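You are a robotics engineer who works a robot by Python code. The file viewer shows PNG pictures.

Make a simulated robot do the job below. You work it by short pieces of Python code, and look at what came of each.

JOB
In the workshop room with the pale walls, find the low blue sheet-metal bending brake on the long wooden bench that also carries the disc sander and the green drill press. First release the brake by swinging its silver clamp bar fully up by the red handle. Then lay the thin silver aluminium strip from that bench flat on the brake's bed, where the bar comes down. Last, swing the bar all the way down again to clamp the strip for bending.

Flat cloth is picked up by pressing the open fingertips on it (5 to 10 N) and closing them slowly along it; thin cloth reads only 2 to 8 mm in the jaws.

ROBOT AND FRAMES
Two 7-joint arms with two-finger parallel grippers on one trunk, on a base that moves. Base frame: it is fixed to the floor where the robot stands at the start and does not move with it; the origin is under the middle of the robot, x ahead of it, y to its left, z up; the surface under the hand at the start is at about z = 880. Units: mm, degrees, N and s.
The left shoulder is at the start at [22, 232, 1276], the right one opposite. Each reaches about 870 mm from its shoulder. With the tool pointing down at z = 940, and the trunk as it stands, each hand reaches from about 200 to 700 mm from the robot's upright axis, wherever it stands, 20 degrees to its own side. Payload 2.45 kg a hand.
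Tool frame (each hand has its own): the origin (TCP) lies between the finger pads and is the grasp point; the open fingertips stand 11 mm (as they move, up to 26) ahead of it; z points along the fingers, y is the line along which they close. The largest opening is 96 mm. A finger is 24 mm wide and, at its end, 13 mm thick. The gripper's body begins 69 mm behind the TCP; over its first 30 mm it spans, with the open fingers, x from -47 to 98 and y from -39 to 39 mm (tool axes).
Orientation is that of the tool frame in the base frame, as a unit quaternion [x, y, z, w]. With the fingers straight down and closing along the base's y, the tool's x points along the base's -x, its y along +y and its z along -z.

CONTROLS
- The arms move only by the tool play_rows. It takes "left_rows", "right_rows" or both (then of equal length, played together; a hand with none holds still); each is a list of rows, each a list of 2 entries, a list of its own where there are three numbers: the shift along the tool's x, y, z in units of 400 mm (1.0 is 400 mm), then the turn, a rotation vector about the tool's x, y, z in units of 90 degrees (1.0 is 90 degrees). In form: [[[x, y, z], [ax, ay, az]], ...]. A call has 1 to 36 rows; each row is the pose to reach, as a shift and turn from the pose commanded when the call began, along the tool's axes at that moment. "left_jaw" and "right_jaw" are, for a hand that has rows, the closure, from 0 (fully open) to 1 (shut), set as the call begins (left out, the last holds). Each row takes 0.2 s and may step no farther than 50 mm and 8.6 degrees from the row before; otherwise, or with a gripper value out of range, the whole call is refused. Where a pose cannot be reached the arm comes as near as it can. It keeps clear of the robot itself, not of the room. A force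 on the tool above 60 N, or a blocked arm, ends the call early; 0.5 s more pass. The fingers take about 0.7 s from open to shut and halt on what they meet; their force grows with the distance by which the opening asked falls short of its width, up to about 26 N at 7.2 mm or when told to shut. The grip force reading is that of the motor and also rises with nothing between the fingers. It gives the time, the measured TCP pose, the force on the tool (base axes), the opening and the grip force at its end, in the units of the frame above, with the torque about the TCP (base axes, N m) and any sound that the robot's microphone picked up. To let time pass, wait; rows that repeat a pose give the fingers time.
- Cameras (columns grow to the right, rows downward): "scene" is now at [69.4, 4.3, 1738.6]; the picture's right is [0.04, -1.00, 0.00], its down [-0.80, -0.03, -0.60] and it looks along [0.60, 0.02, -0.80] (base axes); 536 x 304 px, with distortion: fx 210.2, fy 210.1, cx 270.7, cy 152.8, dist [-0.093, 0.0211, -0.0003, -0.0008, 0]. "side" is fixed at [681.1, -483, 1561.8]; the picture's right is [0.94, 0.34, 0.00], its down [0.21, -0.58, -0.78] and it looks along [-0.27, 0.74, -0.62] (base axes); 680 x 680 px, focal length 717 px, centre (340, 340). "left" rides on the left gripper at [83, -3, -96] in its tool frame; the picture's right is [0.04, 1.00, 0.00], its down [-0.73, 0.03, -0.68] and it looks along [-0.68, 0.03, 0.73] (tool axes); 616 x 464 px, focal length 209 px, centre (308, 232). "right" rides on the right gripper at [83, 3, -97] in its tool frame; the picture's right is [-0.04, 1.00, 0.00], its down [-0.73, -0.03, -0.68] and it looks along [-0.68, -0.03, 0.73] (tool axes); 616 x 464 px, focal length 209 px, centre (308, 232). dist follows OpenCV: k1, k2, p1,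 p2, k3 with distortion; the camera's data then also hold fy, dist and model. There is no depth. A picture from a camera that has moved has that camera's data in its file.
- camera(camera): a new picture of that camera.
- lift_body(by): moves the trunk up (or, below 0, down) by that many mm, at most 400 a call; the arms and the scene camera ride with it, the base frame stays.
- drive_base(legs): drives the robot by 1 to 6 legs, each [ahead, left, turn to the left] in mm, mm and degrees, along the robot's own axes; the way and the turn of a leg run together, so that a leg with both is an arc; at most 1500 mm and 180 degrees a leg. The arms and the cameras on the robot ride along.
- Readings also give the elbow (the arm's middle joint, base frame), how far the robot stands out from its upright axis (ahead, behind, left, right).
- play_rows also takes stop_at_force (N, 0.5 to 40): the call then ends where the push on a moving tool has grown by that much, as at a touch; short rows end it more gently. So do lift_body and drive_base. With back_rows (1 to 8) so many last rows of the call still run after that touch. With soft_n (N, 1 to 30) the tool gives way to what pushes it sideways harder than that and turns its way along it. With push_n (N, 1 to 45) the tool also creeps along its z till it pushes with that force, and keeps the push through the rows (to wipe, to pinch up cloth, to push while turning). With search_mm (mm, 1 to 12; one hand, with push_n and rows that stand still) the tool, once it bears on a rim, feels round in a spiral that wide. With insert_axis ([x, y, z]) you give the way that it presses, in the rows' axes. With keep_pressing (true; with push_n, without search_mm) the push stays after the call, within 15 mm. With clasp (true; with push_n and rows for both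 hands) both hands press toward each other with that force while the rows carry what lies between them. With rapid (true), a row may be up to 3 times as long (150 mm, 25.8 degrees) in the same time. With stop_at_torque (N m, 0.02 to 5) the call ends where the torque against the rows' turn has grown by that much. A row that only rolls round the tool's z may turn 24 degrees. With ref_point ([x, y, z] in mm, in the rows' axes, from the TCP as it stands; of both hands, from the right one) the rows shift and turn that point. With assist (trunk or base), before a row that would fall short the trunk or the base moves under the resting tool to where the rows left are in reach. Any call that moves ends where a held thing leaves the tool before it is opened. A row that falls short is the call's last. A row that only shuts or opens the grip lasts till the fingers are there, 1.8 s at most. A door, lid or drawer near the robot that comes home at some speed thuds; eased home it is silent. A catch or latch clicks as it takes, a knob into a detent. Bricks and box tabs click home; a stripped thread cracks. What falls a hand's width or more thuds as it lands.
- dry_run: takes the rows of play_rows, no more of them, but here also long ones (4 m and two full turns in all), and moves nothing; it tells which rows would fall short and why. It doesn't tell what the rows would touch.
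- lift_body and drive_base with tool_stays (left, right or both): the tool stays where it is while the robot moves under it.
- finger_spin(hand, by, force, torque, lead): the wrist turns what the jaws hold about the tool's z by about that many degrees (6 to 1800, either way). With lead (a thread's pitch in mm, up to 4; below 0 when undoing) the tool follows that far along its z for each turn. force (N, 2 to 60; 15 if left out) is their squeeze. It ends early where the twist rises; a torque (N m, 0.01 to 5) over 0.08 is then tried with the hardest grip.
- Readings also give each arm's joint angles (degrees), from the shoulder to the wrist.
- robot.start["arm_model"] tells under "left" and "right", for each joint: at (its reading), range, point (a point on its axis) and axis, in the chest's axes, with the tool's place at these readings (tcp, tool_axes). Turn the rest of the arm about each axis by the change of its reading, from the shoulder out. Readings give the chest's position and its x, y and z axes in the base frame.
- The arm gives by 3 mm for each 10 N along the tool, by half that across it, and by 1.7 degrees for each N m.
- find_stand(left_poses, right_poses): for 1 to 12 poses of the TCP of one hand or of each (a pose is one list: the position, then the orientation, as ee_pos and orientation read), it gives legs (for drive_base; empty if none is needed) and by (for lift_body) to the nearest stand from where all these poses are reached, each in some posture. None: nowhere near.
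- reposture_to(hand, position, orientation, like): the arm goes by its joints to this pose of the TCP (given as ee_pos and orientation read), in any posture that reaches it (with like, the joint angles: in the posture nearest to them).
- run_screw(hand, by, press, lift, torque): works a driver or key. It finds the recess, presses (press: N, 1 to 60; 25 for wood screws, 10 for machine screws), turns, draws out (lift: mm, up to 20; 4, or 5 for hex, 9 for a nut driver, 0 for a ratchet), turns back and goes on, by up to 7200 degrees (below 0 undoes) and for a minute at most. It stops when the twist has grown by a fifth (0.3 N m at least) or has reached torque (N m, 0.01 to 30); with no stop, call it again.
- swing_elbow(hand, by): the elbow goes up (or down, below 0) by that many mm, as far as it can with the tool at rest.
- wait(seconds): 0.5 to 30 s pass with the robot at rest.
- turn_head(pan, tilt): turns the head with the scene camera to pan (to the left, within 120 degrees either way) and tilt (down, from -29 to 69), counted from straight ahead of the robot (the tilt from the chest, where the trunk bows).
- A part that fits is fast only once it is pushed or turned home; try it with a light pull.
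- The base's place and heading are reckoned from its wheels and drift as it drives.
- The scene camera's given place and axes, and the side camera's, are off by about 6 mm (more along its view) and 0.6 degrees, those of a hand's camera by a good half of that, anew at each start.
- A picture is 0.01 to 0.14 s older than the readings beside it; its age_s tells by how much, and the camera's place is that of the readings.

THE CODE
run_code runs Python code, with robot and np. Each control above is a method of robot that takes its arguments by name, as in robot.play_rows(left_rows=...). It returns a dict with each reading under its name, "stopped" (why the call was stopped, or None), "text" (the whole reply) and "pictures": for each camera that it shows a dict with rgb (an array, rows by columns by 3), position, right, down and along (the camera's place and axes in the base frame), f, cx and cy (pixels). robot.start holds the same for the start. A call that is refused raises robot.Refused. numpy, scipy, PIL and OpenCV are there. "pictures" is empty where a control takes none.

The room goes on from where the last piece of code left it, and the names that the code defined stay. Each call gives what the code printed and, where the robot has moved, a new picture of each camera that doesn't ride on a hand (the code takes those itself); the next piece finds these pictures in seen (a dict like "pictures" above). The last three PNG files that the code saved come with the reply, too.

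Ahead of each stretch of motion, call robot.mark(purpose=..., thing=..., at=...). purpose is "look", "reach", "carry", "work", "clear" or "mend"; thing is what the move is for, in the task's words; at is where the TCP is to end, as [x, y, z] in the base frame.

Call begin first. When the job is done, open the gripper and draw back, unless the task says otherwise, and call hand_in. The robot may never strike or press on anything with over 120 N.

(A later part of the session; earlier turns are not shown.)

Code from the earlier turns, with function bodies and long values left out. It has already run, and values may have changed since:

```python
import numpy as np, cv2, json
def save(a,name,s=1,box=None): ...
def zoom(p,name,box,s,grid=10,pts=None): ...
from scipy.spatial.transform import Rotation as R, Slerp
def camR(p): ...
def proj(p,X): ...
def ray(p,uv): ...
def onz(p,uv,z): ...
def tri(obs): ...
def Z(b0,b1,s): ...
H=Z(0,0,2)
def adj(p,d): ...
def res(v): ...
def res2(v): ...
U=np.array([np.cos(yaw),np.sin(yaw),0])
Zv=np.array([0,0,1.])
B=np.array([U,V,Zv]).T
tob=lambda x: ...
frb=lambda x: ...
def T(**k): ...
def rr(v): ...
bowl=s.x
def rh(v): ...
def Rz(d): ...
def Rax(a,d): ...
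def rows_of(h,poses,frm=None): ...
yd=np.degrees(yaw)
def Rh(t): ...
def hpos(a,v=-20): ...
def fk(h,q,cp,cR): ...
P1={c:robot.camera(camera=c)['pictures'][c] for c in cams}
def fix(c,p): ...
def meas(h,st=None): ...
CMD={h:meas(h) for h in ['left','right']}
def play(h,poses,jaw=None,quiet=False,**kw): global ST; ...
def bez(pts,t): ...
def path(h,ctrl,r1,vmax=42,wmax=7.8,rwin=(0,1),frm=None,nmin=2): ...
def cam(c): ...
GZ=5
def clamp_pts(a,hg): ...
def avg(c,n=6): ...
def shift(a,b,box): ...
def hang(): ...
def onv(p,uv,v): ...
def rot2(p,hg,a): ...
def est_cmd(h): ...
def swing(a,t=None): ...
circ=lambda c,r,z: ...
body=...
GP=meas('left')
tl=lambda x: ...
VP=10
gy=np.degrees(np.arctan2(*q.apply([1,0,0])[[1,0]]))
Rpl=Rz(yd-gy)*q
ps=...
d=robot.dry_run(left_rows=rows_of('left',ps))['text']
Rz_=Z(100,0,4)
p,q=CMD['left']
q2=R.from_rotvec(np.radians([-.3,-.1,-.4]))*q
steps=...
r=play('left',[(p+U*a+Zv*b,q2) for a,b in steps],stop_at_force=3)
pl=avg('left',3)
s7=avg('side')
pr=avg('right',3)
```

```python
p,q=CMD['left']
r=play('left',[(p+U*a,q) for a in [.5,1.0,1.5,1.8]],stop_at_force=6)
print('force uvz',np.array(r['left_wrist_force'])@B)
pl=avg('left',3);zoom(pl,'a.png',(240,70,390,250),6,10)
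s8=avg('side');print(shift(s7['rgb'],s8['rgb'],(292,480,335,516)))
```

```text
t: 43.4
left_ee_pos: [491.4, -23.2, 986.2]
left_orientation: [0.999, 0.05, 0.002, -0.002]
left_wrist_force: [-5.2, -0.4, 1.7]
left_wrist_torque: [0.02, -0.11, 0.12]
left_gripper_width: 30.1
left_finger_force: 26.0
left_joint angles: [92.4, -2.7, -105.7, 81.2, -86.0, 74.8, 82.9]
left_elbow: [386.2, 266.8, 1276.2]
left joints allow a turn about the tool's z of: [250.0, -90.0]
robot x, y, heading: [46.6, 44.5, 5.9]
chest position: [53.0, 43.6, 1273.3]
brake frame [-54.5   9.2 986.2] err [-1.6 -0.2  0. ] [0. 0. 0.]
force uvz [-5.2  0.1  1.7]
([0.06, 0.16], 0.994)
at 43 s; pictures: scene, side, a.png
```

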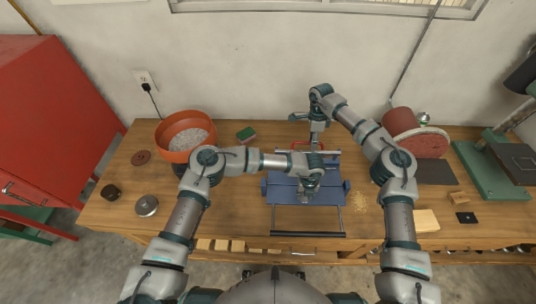

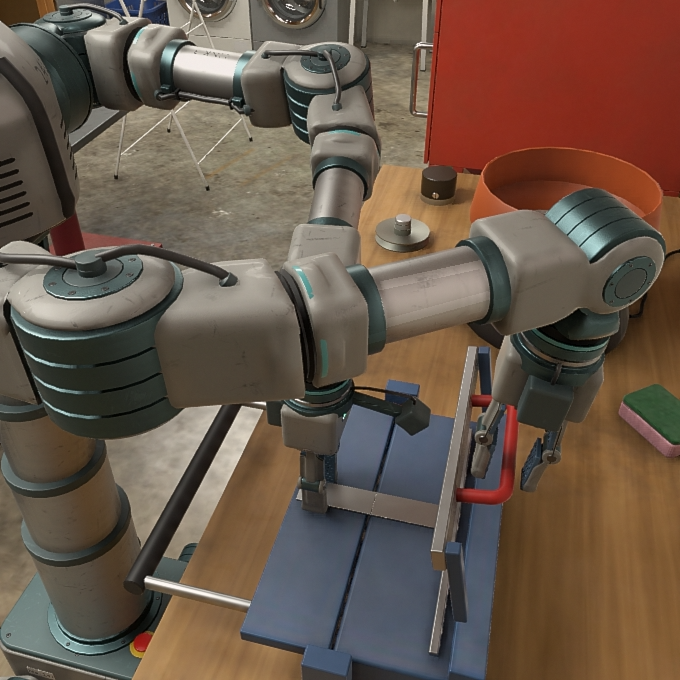

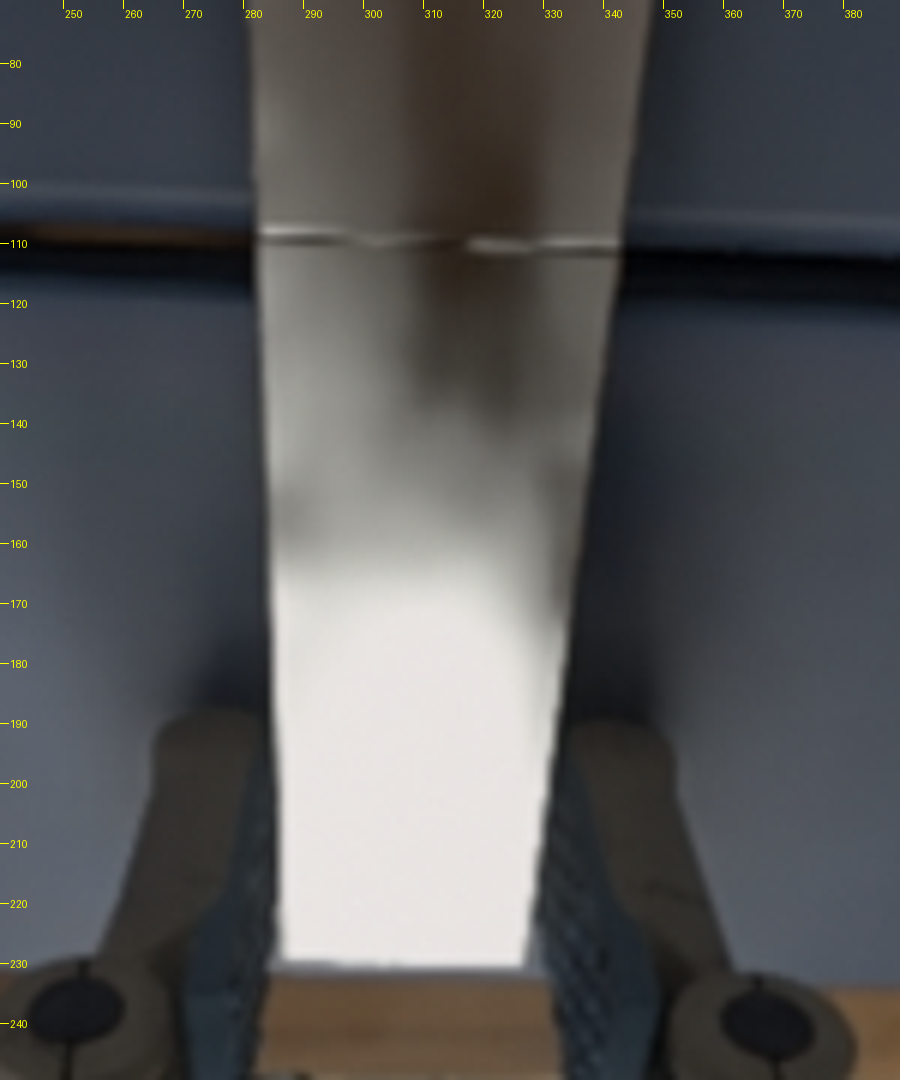

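```python
p,q=CMD['left']
end=frb([-110,280,1130])
robot.mark(purpose='clear',thing='thin silver aluminium strip',at=end.tolist())
p1=p-U*0.8
ps=[(p1,q)]*4+path('left',[p1+Zv*75,frb([-80,100,1090]),end],q,frm=(p1,q))
d=robot.dry_run(left_rows=rows_of('left',ps))['text'];print(d,[tob(a) for a,b in ps[3:8]])
if d.startswith('every'):
    r=play('left',ps,jaw=0.0)
    print(r['right_ee_pos'],CMD['right'][0],r['right_wrist_force'])
    s9=avg('side');zoom(s9,'b.png',(280,400,560,620),4,20)
    pr=avg('right',3);save(pr['rgb'],'c.png',2)
```

```text
every row is in reach [array([-53.6,   9.4, 986.2]), array([-53.7,   9.7, 993.5]), array([ -55.1,   14.6, 1014.8]), array([ -60.4,   35. , 1043.8]), array([ -68.3,   67.3, 1066.2])]
t: 49.2
left_ee_pos: [408.5, 239.2, 1128.7]
left_orientation: [0.999, 0.05, 0.001, -0.002]
left_wrist_force: [-1.2, 0.2, 0.0]
left_wrist_torque: [-0.01, -0.01, 0.03]
left_gripper_width: 95.9
left_finger_force: 0.1
left_joint angles: [108.9, 45.6, -99.3, 123.6, -77.6, 86.5, 76.3]
left_elbow: [268.9, 527.3, 1355.3]
left joints allow a turn about the tool's z of: [250.0, -100.0]
robot x, y, heading: [46.6, 44.5, 5.9]
chest position: [53.2, 45.1, 1272.3]
brake frame [-109.9  278.8 1128.7] err [ 0.1 -1.2 -1.3] [-0.   0.1  0. ]
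[673.2, -32.3, 1102.2] [ 674.2  -33.5 1102. ] [-0.9, 0.2, -0.4]
at 49 s; pictures: scene, side, b.png, c.png
```

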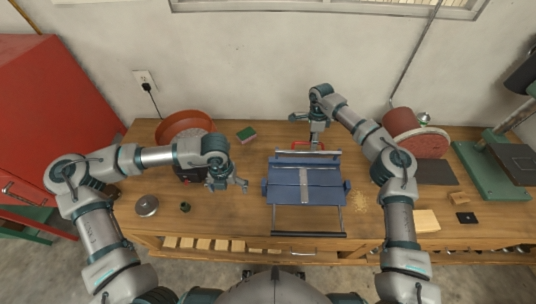

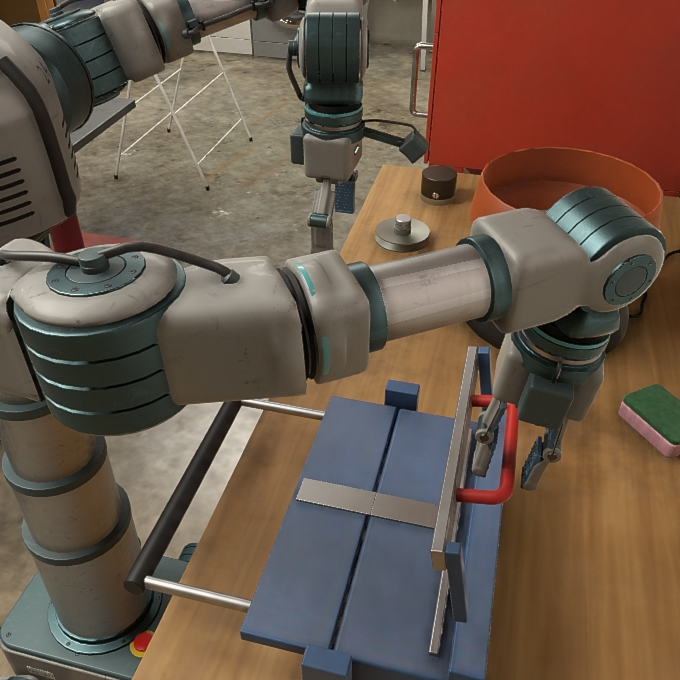

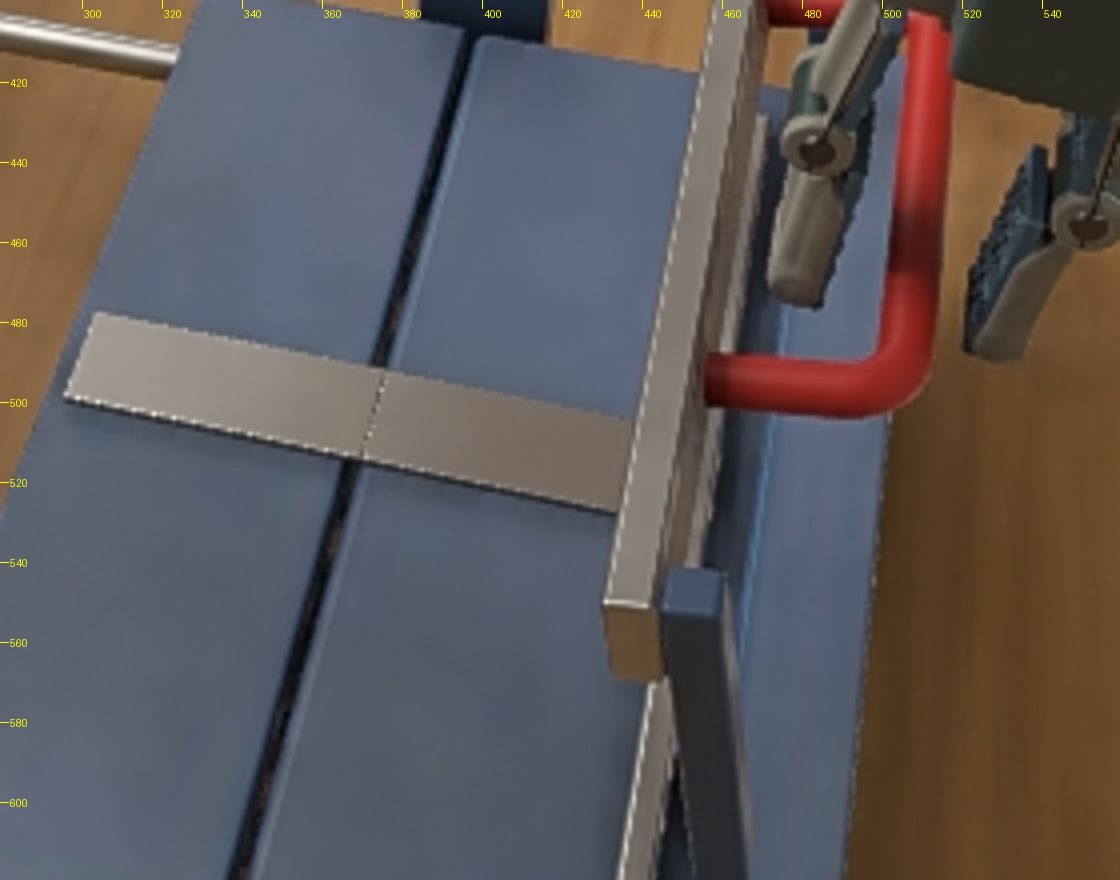

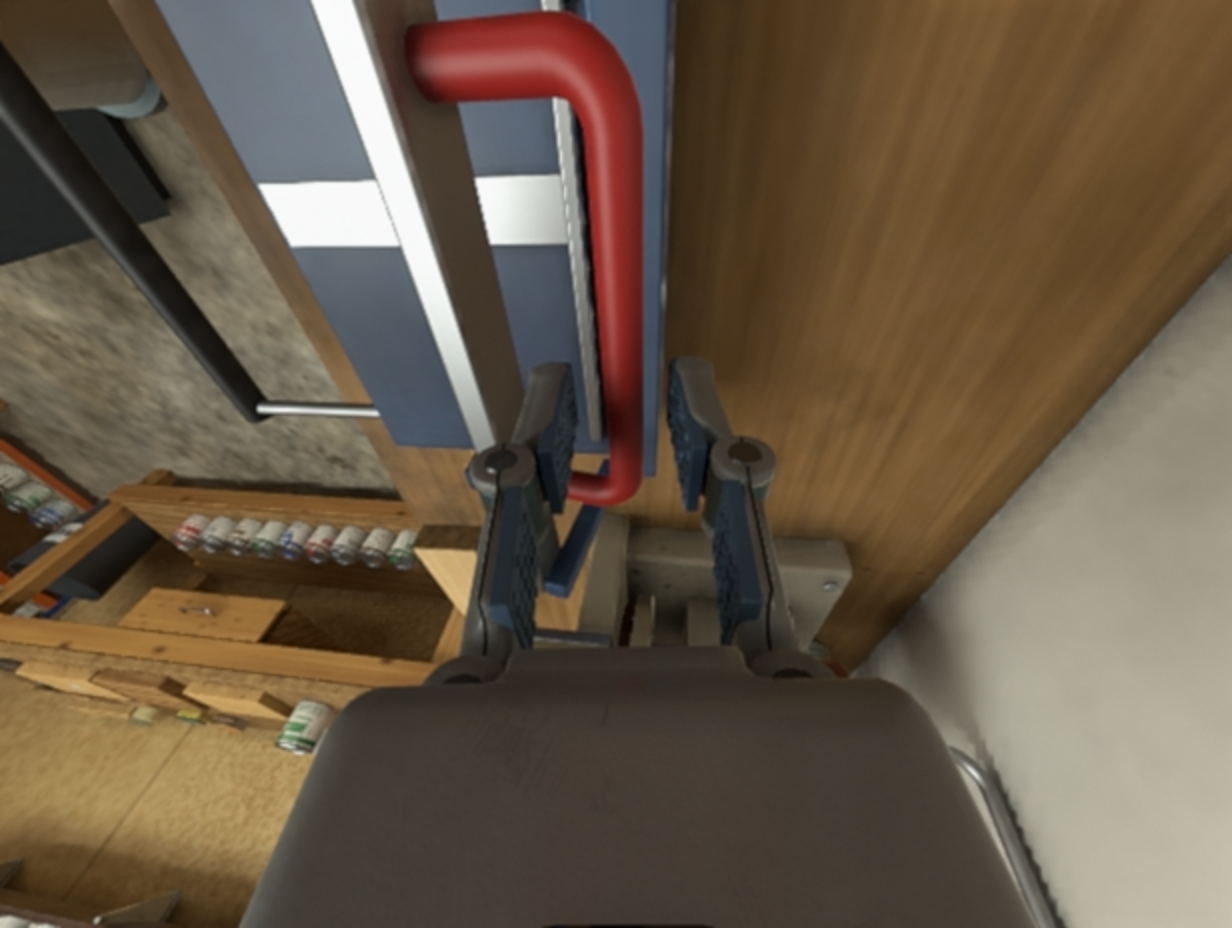

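```python
CMD['right']=meas('right');p,q=CMD['right']
robot.mark(purpose='reach',thing='red handle of the clamp bar',at=p.tolist())
r=play('right',[(p,q)],jaw=1.0,quiet=True)
print(r['right_gripper_width'],r['right_finger_force'],r['right_wrist_force'])
hinge=np.array([118.3,993.6]);h0=np.array([18.0,1018.5]);print(hang())
def swing(a):
    t=np.interp(a,[0,80],[-38,7])
    return hpos(a,-19)-Rh(t).apply([0,0,GZ]),Rh(t)
if 9<r['right_gripper_width']<14 and r['right_finger_force']>15:
    robot.mark(purpose='work',thing='clamp bar, swung down onto the strip',at=swing(0)[0].tolist())
    A=list(np.linspace(77.5,5,27))+list(np.linspace(3,-9,9))
    r=play('right',[swing(a) for a in A],stop_at_force=38)
    print('force uvz',np.array(r['right_wrist_force'])@B);print(hang())
    s10=avg('side');zoom(s10,'b.png',(280,370,530,680),4,20)
    pr=avg('right',3);save(pr['rgb'],'c.png',2)
    for n,b in [('arm front R',(344,590,385,632)),('arm back R',(425,612,452,645)),('cheek R',(295,638,358,680))]:
        try:print(n,shift(P1['side']['rgb'],s10['rgb'],b))
        except Exception as e:print(n,'no match')
```

```text
brake frame [ 125.5  -18.9 1102.6] err [ 0.1 -0.4  0.4] [-0.1  0.2  0.2]
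11.7 25.7 [0.7, 0.2, -0.3]
(np.float64(79.66938390394326), np.float64(104.24745259212521), np.float64(103.34456928160279))
t: 57.7
right_ee_pos: [561.1, -45.5, 1023.9]
right_orientation: [0.631, 0.696, 0.254, 0.227]
right_wrist_force: [4.5, -2.9, 36.1]
right_wrist_torque: [0.08, -0.44, -0.05]
right_gripper_width: 11.7
right_finger_force: 25.9
right_joint angles: [86.7, 43.0, -102.3, 122.4, -141.1, 75.7, 0.4]
right_elbow: [384.9, -368.4, 1250.3]
right joints allow a turn about the tool's z of: [210.0, -200.0]
robot x, y, heading: [46.7, 44.5, 5.9]
chest position: [46.5, 44.9, 1273.0]
heard: thud
brake frame [  12.6  -20.1 1023.9] err [ 0.3 -1.1 17.5] [ 0.4 -1.8 -0.2]
force uvz [ 4.2 -3.3 36.1]
(np.float64(0.5311842112723683), np.float64(105.87833871946897), np.float64(103.34456928160279))
arm front R ([0.11, 0.06], 0.986)
arm back R ([-0.01, 0.2], 0.987)
cheek R ([0.22, -0.07], 0.968)
at 58 s; pictures: scene, side, b.png, c.png
```

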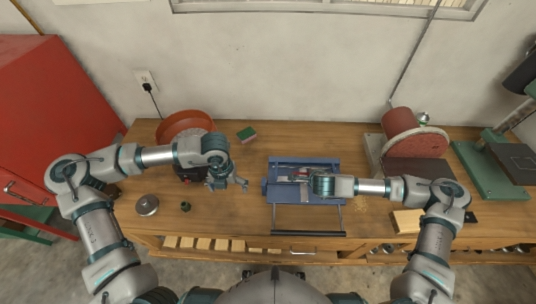

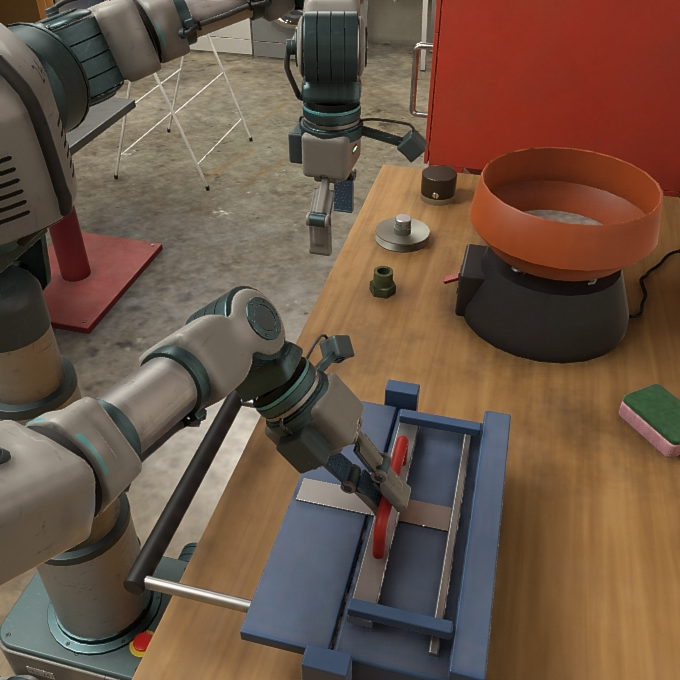

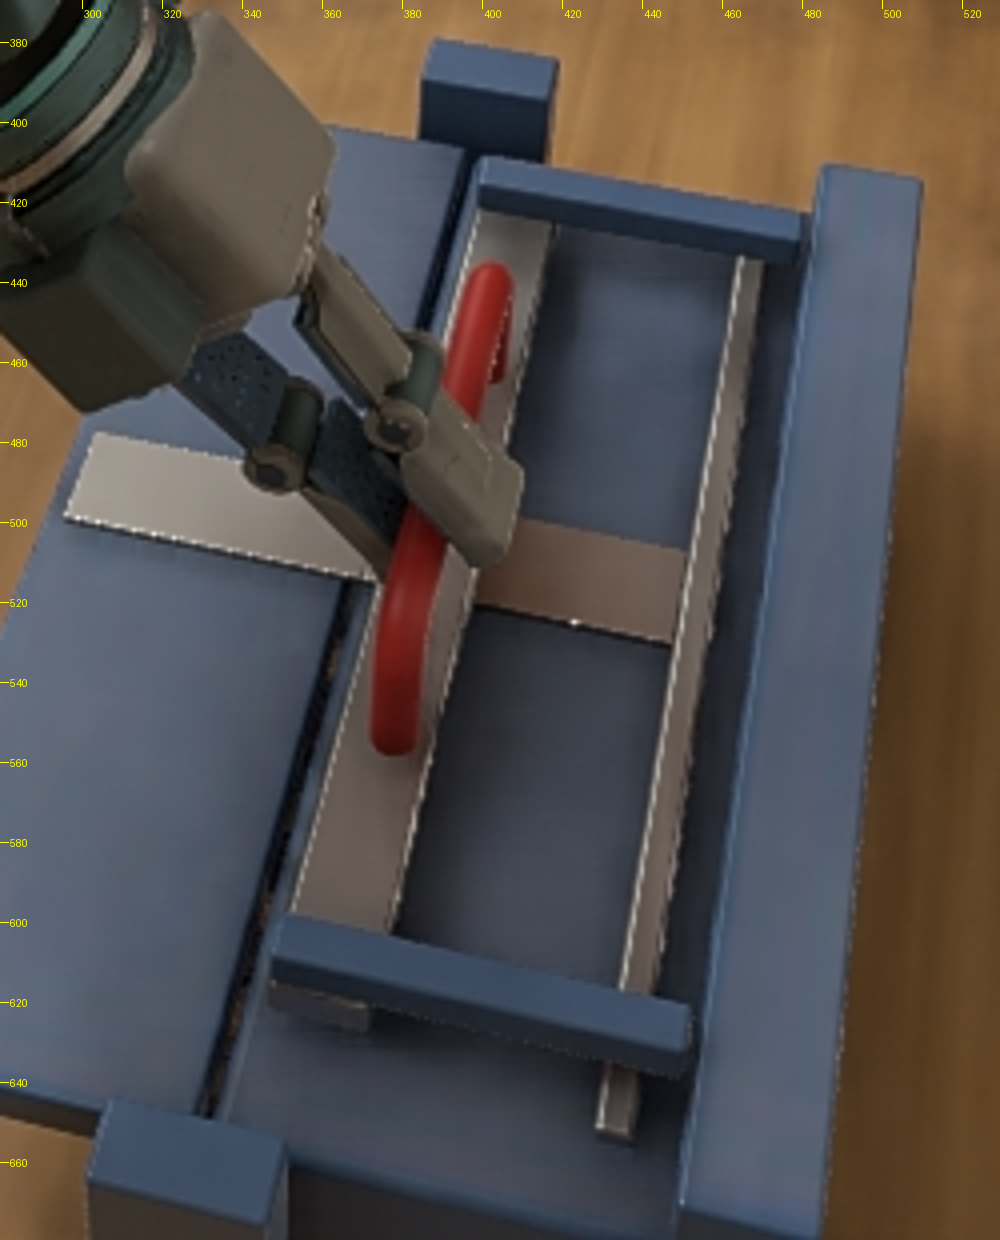

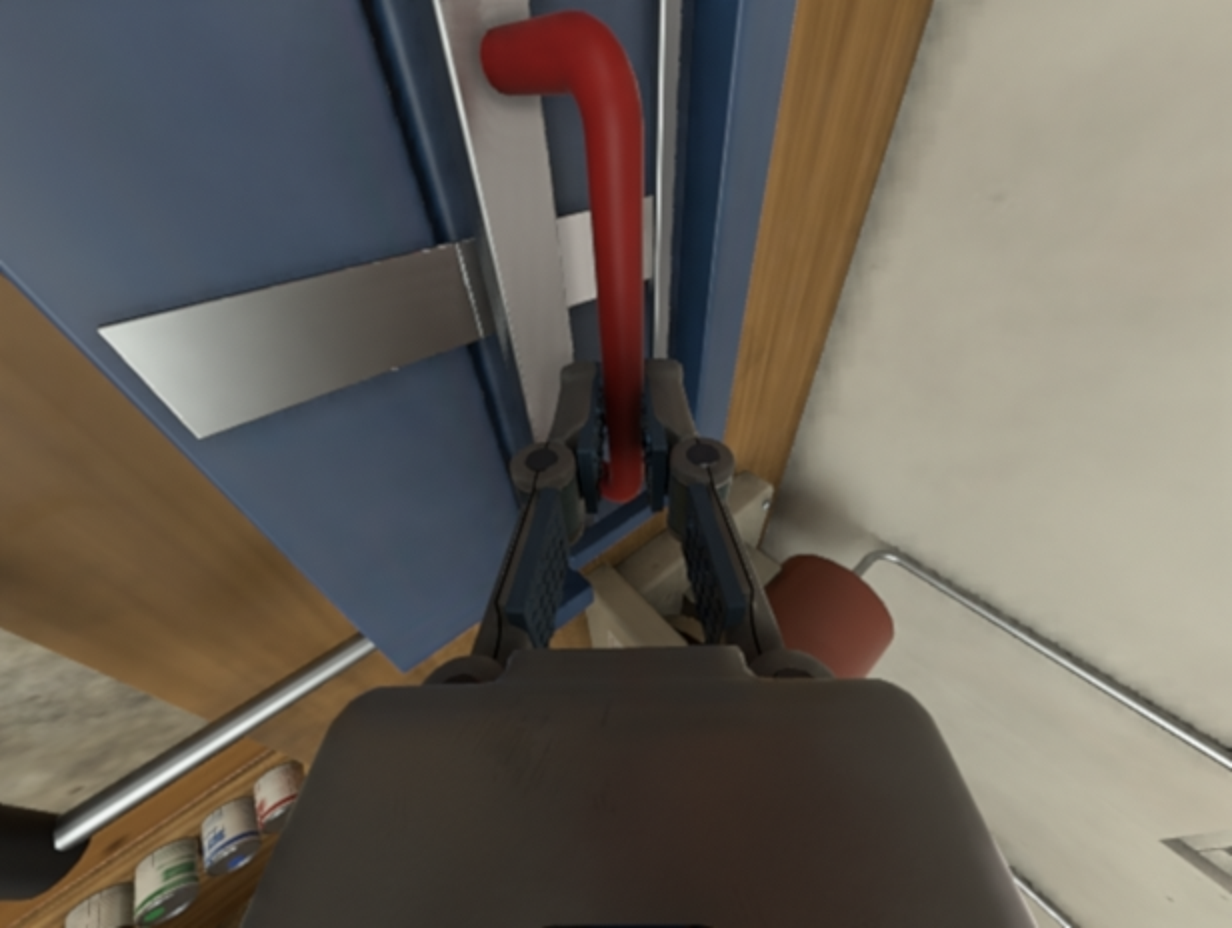

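```python
pm,qm=meas('right')
q=CMD['right'][1];p0=CMD['right'][0];p1=pm+U*1.2-Zv*0.8
end=frb([-70,-70,1170])
robot.mark(purpose='clear',thing='red handle of the clamp bar',at=end.tolist())
r=play('right',[(p0+(p1-p0)*k,q) for k in [.5,.9,1]],quiet=True);print(r['right_wrist_force'],r['stopped'])
if np.linalg.norm(r['right_wrist_force'])<12:
    p2=p1-q.apply([0,0,50])
    ps=[(p1,q)]*3+path('right',[p2,p2-q.apply([0,0,40]),end],Rh(-25),vmax=40)
    d=robot.dry_run(right_rows=rows_of('right',ps))['text'];print(d)
    if d.startswith('every'):
        r=play('right',ps,jaw=0.55)
s11=avg('side');zoom(s11,'b.png',(280,370,530,680),4,20)
pr=avg('right',3);save(pr['rgb'],'c.png',2)
for n,b in [('arm front R',(344,590,385,632)),('arm front L',(396,404,425,430)),('cheek R',(295,638,358,680)),('leaf handle',(120,560,170,600)),('nut',(362,260,400,302)),('switch',(440,268,465,290)),('bowl',(600,150,670,260)),('sponge',(612,380,679,460)),('disc',(370,210,435,255))]:
    try:print(n,shift(P1['side']['rgb'],s11['rgb'],b))
    except Exception as e:print(n,'no match')
print('strip',shift(s9['rgb'],s11['rgb'],(290,470,350,515)))
```

```text
brake frame [  13.1  -20.1 1024.1] err [-0.7  0.   1. ] [-0.  -0.1 -0.2]
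[0.8, 1.9, 2.8] None
every row is in reach
t: 62.3
right_ee_pos: [484.3, -104.4, 1169.9]
right_orientation: [0.652, 0.727, 0.161, 0.143]
right_wrist_force: [0.2, -0.1, 0.3]
right_wrist_torque: [-0.02, -0.03, 0.0]
right_gripper_width: 43.2
right_finger_force: 0.1
right_joint angles: [105.3, 55.2, -88.8, 132.6, -99.3, 88.3, -12.6]
right_elbow: [335.5, -425.3, 1328.5]
right joints allow a turn about the tool's z of: [180.0, -160.0]
robot x, y, heading: [46.6, 44.5, 5.9]
chest position: [52.2, 44.2, 1271.6]
brake frame [ -69.9  -70.8 1169.9] err [ 0.1 -0.8 -0.1] [0.1 0.1 0.4]
arm front R ([-0.07, -0.01], 0.995)
arm front L ([-0.06, -0.02], 0.999)
cheek R ([0.05, -0.03], 0.996)
leaf handle ([-0.05, 0.01], 1.0)
nut ([-0.03, -0.01], 1.0)
switch ([0.01, -0.02], 0.998)
bowl ([0.04, 0.04], 0.983)
sponge ([0.07, 0.06], 0.991)
disc ([0.02, -0.01], 0.999)
strip ([0.01, -0.02], 0.996)
at 62 s; pictures: scene, side, b.png, c.png
```

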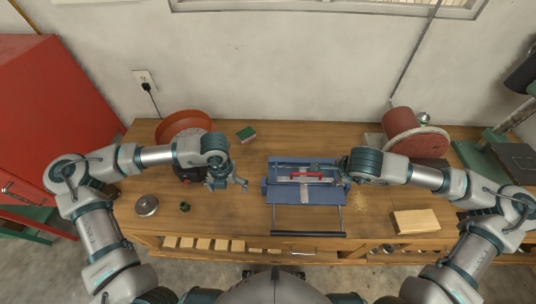

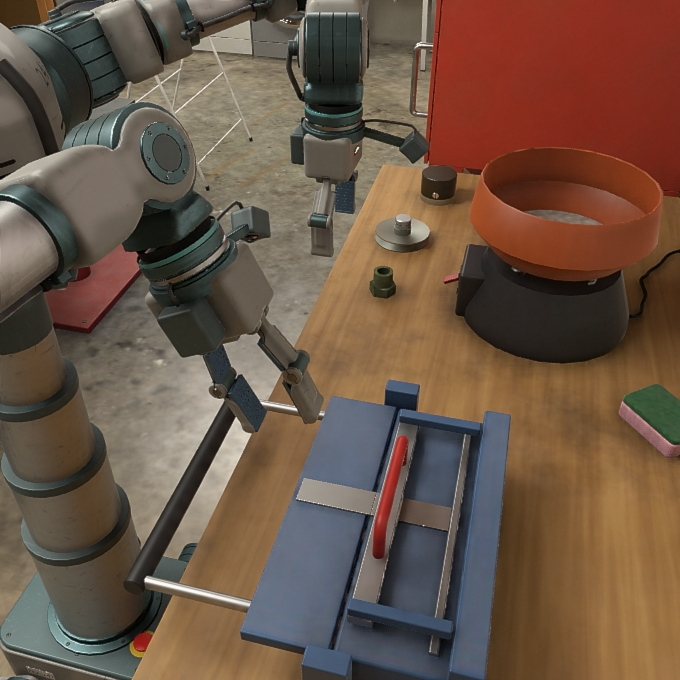

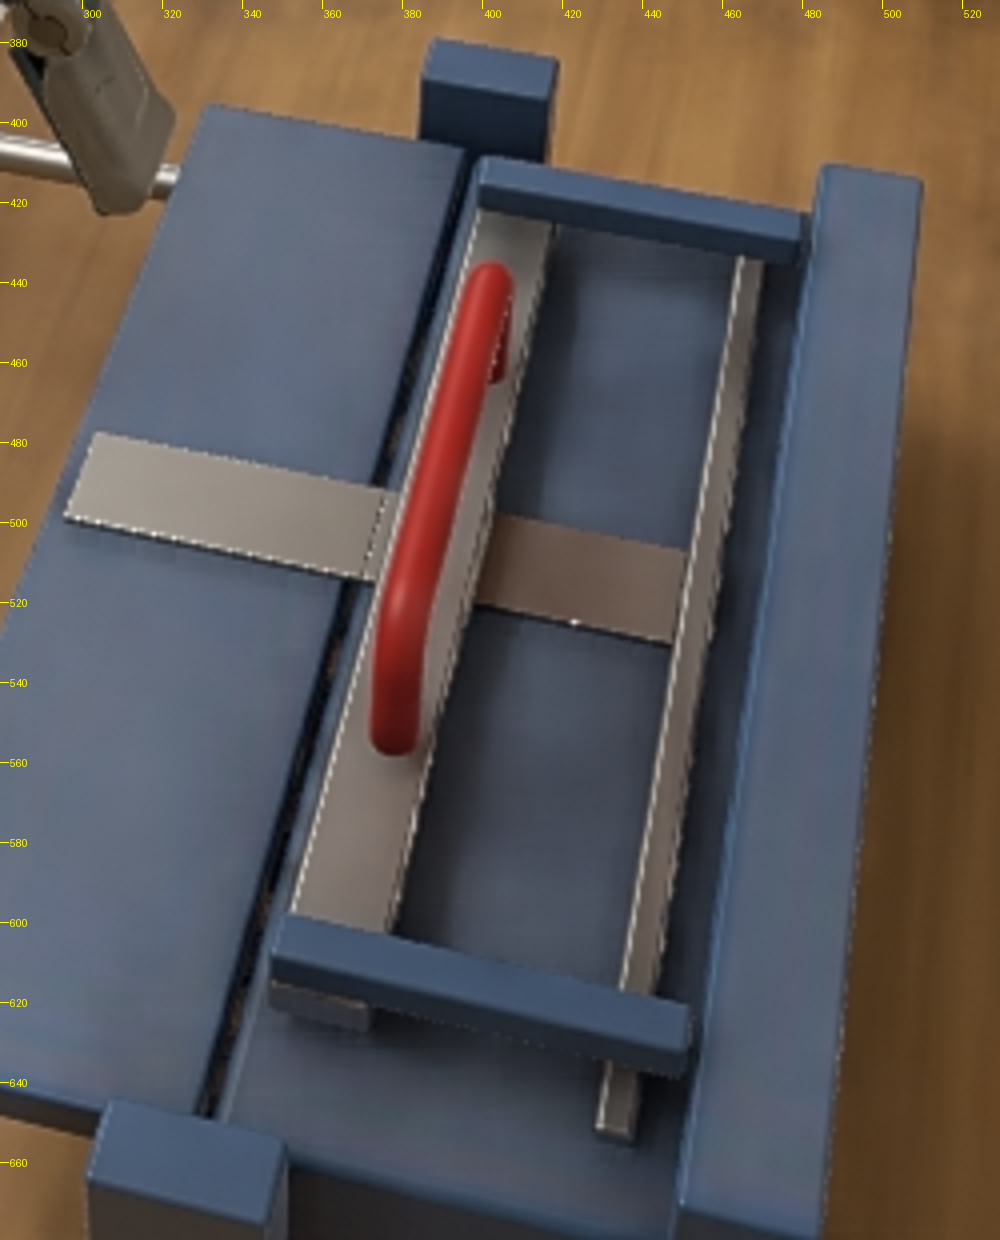

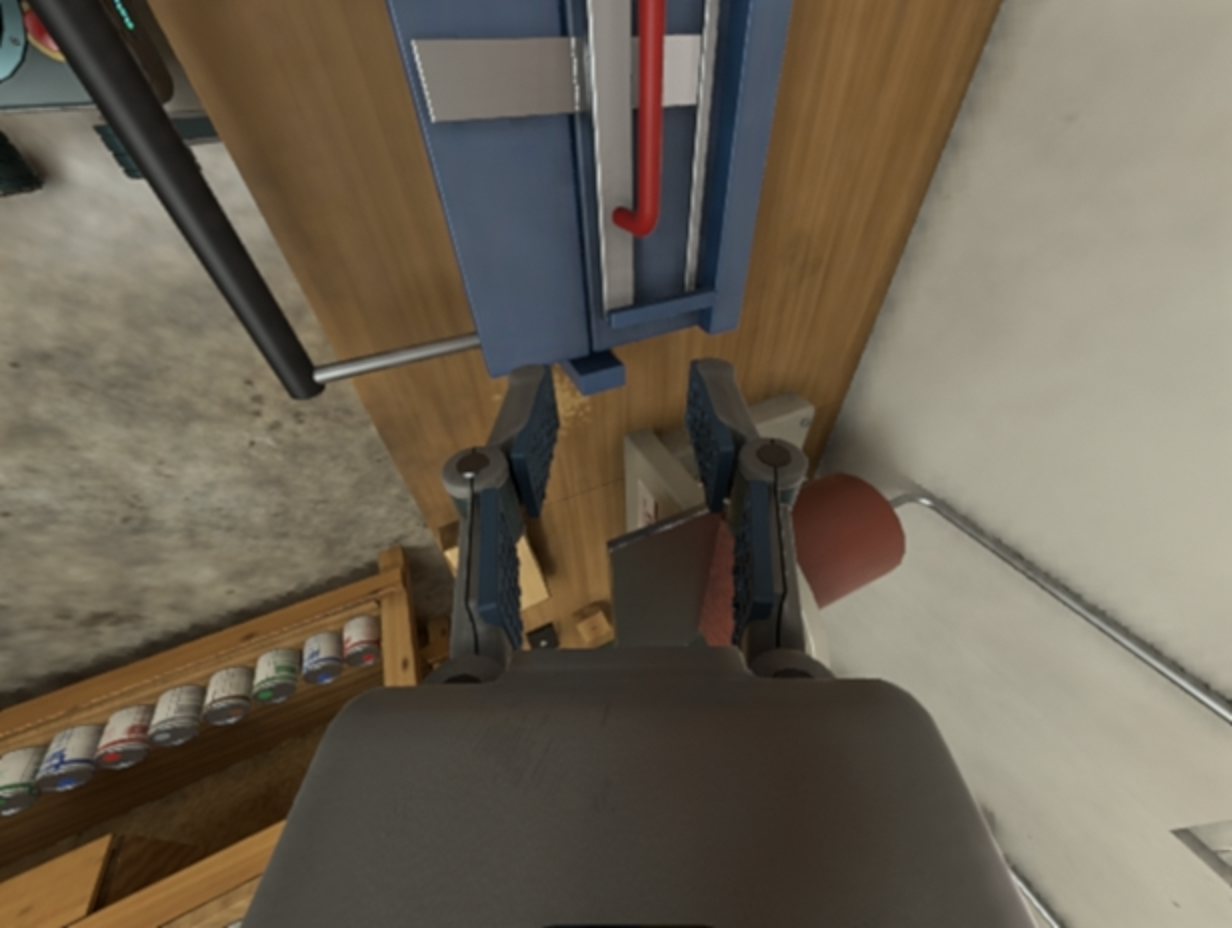

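Request:
hand_in()

```text
Handed in.
```

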